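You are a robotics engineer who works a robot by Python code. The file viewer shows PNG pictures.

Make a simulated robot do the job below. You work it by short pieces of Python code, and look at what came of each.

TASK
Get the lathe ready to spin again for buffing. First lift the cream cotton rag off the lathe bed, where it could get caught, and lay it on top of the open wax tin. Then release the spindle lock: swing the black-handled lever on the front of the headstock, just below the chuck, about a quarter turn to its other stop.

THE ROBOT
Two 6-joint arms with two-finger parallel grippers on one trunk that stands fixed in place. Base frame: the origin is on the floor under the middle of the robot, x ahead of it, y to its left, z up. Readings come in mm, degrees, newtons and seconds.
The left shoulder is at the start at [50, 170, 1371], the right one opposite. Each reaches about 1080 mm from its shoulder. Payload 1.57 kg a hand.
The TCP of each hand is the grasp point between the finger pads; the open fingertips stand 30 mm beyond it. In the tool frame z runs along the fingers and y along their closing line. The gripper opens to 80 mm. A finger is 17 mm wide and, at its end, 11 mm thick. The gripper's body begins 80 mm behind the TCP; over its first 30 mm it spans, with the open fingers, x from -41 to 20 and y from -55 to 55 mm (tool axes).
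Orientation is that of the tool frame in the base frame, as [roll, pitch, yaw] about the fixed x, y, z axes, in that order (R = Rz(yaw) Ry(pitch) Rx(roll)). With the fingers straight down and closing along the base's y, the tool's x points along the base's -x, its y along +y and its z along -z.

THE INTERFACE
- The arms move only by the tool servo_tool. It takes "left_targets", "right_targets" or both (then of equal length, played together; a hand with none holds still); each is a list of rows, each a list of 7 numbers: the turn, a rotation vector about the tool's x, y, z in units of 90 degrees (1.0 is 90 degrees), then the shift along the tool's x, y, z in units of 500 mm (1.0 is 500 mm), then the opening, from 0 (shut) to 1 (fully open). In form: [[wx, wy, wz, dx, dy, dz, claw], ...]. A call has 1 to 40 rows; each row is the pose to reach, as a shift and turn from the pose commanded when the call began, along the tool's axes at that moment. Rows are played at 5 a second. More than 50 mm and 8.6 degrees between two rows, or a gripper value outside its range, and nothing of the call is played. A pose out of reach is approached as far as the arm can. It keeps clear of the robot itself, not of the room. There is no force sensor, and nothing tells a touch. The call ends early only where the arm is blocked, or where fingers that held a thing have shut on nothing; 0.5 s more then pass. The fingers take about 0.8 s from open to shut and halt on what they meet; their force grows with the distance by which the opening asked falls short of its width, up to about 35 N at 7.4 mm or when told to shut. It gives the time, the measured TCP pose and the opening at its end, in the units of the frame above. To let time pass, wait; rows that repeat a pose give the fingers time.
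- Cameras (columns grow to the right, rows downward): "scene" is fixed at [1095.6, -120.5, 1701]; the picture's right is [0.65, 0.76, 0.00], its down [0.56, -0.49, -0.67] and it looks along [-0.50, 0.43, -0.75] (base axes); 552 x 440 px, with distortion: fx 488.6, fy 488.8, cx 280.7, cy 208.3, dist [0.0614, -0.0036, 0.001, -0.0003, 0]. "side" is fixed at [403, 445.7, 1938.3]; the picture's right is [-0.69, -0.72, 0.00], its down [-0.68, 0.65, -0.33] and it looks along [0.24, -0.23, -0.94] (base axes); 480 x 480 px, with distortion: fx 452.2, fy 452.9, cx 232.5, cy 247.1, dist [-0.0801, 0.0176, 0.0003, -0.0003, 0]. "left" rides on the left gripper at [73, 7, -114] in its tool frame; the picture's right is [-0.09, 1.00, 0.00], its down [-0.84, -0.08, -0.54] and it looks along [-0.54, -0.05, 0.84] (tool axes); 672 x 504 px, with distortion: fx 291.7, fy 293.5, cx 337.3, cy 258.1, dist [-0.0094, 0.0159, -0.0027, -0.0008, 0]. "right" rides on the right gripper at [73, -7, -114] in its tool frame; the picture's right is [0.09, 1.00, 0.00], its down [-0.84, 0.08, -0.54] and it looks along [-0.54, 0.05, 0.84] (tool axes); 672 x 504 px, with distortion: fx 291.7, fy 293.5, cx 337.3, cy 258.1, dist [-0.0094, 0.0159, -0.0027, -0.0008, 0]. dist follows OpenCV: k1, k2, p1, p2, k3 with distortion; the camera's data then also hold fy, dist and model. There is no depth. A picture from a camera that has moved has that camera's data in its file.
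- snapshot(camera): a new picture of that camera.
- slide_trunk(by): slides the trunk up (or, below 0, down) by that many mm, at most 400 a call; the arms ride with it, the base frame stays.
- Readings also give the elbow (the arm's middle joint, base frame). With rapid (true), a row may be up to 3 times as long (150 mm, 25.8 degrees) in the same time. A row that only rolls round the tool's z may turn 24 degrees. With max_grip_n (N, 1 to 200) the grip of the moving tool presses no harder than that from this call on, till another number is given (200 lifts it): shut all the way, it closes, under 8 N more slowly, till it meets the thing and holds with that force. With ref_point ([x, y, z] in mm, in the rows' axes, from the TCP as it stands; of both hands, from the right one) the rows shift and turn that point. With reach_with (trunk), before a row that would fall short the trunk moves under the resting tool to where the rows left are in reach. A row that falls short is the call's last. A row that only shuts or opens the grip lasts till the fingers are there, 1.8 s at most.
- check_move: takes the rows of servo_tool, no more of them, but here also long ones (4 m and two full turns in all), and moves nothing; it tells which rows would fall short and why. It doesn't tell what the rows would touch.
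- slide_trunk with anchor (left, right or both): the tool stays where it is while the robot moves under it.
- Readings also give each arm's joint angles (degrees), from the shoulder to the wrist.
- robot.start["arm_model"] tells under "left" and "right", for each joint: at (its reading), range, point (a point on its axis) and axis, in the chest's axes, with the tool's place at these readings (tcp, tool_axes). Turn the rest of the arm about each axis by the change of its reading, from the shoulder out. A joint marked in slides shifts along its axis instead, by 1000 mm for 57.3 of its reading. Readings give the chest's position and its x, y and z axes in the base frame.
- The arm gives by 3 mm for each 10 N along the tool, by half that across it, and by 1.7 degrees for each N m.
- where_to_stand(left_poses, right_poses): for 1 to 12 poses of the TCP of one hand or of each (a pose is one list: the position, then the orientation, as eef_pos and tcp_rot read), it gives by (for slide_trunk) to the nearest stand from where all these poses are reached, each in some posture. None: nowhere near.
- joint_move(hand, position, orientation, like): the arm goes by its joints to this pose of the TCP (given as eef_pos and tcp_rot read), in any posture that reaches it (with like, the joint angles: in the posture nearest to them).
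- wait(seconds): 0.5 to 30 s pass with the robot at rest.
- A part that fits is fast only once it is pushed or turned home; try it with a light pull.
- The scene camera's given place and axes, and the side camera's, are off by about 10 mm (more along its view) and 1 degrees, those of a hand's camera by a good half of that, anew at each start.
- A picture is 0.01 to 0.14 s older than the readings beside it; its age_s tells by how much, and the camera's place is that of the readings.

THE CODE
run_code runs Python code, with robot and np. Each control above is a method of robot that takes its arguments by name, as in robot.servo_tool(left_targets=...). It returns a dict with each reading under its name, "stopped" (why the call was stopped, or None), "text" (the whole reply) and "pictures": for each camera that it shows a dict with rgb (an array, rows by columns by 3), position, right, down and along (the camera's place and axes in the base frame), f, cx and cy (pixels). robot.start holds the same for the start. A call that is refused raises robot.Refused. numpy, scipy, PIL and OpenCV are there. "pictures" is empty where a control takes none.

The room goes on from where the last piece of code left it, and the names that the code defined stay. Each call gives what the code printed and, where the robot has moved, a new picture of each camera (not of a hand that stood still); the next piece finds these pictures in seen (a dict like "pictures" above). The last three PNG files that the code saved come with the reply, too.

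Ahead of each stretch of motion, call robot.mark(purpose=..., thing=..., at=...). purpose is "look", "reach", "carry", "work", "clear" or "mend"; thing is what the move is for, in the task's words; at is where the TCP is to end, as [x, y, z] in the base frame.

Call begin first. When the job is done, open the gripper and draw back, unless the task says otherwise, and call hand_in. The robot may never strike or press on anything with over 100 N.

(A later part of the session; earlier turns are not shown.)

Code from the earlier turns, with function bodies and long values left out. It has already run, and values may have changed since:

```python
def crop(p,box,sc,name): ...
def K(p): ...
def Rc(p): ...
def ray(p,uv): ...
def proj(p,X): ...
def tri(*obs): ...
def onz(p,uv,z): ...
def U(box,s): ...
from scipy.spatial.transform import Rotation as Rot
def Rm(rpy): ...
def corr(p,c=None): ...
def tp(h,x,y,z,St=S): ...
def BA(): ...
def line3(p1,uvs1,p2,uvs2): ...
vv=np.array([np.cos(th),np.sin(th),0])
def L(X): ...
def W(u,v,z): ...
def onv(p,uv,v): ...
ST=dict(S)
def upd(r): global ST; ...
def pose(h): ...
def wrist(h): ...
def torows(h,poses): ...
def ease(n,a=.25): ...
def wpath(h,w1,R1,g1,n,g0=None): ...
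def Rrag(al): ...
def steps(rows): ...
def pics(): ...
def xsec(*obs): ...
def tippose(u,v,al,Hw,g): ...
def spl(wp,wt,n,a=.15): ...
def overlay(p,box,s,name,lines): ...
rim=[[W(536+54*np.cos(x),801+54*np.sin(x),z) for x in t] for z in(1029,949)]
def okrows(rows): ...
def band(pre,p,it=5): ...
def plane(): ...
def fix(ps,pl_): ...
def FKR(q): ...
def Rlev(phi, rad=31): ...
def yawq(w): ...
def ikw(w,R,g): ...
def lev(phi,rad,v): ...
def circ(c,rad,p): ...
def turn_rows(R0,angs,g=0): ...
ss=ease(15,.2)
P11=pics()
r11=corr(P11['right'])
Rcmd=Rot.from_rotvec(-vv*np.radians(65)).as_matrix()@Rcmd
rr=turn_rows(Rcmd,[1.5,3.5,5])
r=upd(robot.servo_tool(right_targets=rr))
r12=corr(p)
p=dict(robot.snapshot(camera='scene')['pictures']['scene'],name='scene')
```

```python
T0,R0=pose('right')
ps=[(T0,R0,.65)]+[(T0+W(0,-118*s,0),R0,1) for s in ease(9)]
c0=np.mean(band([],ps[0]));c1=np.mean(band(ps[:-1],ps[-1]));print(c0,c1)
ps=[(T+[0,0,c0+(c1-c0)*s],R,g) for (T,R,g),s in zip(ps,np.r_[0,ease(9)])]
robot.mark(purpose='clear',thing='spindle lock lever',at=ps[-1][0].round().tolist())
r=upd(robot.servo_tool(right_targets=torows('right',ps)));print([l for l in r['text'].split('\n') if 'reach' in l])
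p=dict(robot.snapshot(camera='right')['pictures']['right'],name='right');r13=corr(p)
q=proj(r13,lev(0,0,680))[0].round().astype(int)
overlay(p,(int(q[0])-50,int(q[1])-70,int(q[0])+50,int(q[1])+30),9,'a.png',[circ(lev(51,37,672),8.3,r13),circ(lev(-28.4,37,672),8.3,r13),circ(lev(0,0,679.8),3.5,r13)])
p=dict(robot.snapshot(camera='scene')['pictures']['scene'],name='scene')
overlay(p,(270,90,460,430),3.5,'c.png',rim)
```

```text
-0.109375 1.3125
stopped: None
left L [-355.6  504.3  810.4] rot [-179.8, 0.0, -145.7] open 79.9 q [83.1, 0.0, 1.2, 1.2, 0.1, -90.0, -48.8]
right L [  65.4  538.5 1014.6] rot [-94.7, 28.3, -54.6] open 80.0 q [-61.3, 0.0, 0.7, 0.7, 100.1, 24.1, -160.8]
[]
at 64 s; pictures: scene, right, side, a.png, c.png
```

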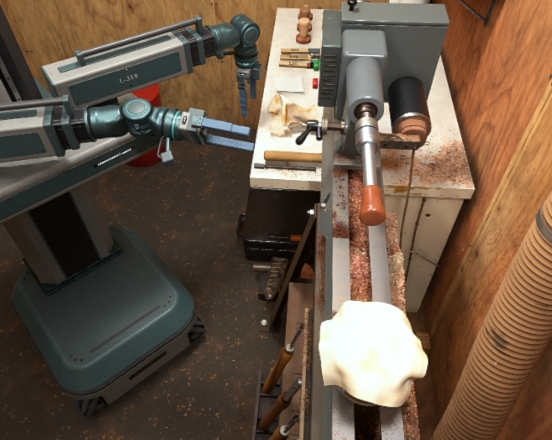

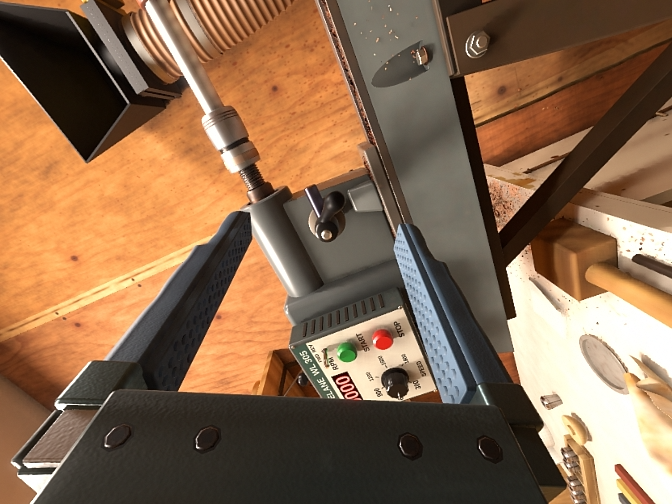

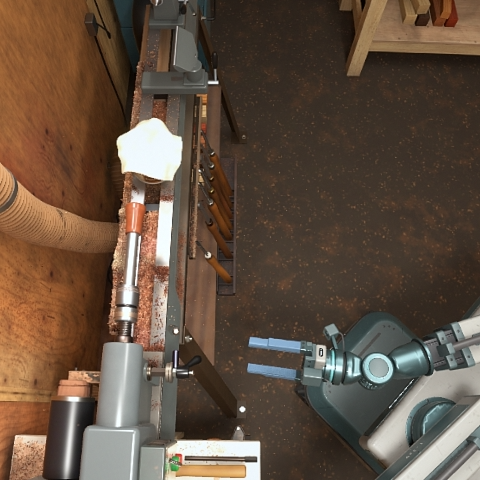

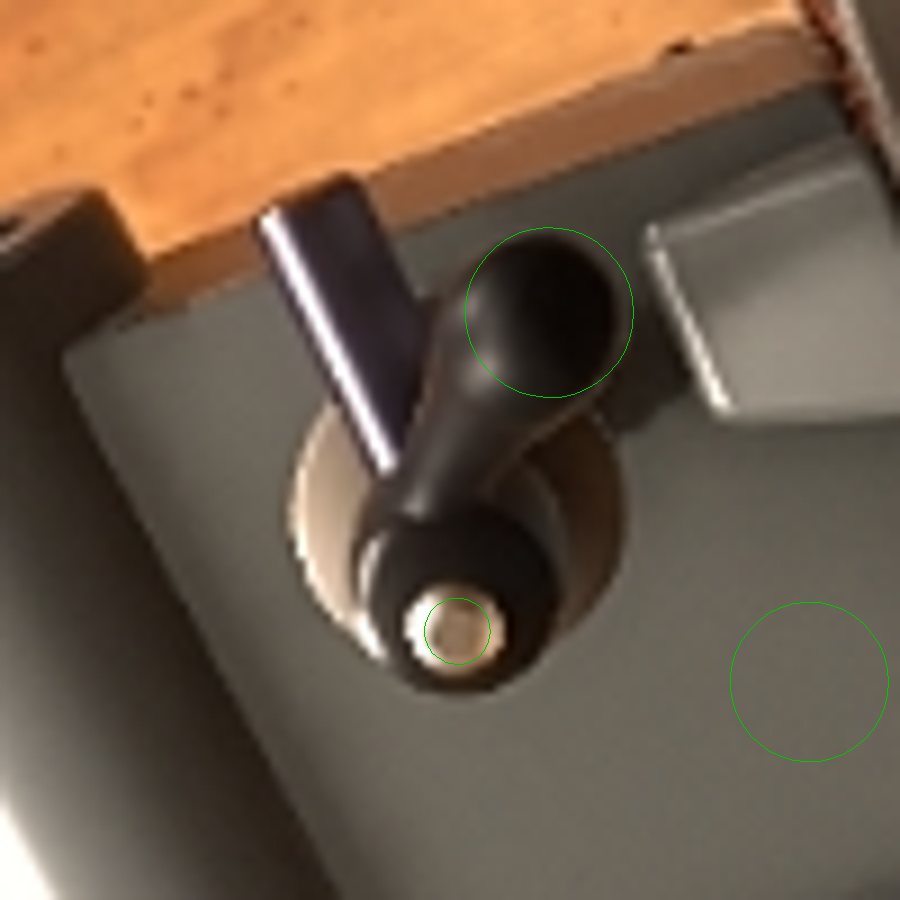

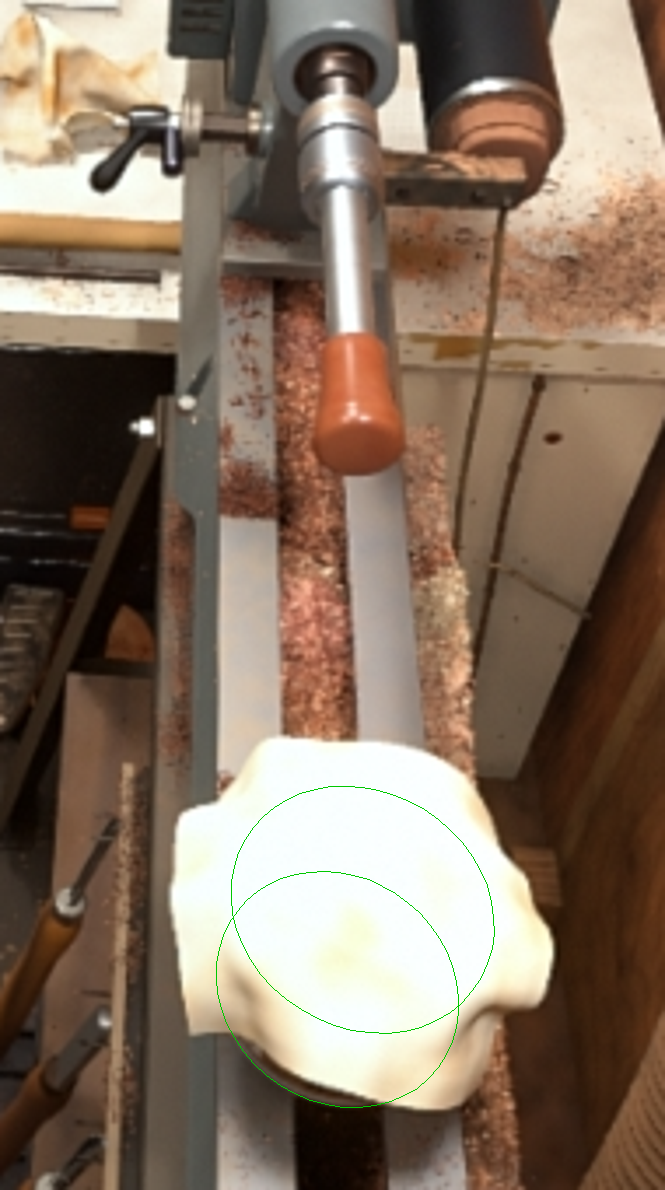

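Request:
hand_in()

```text
Handed in.
```

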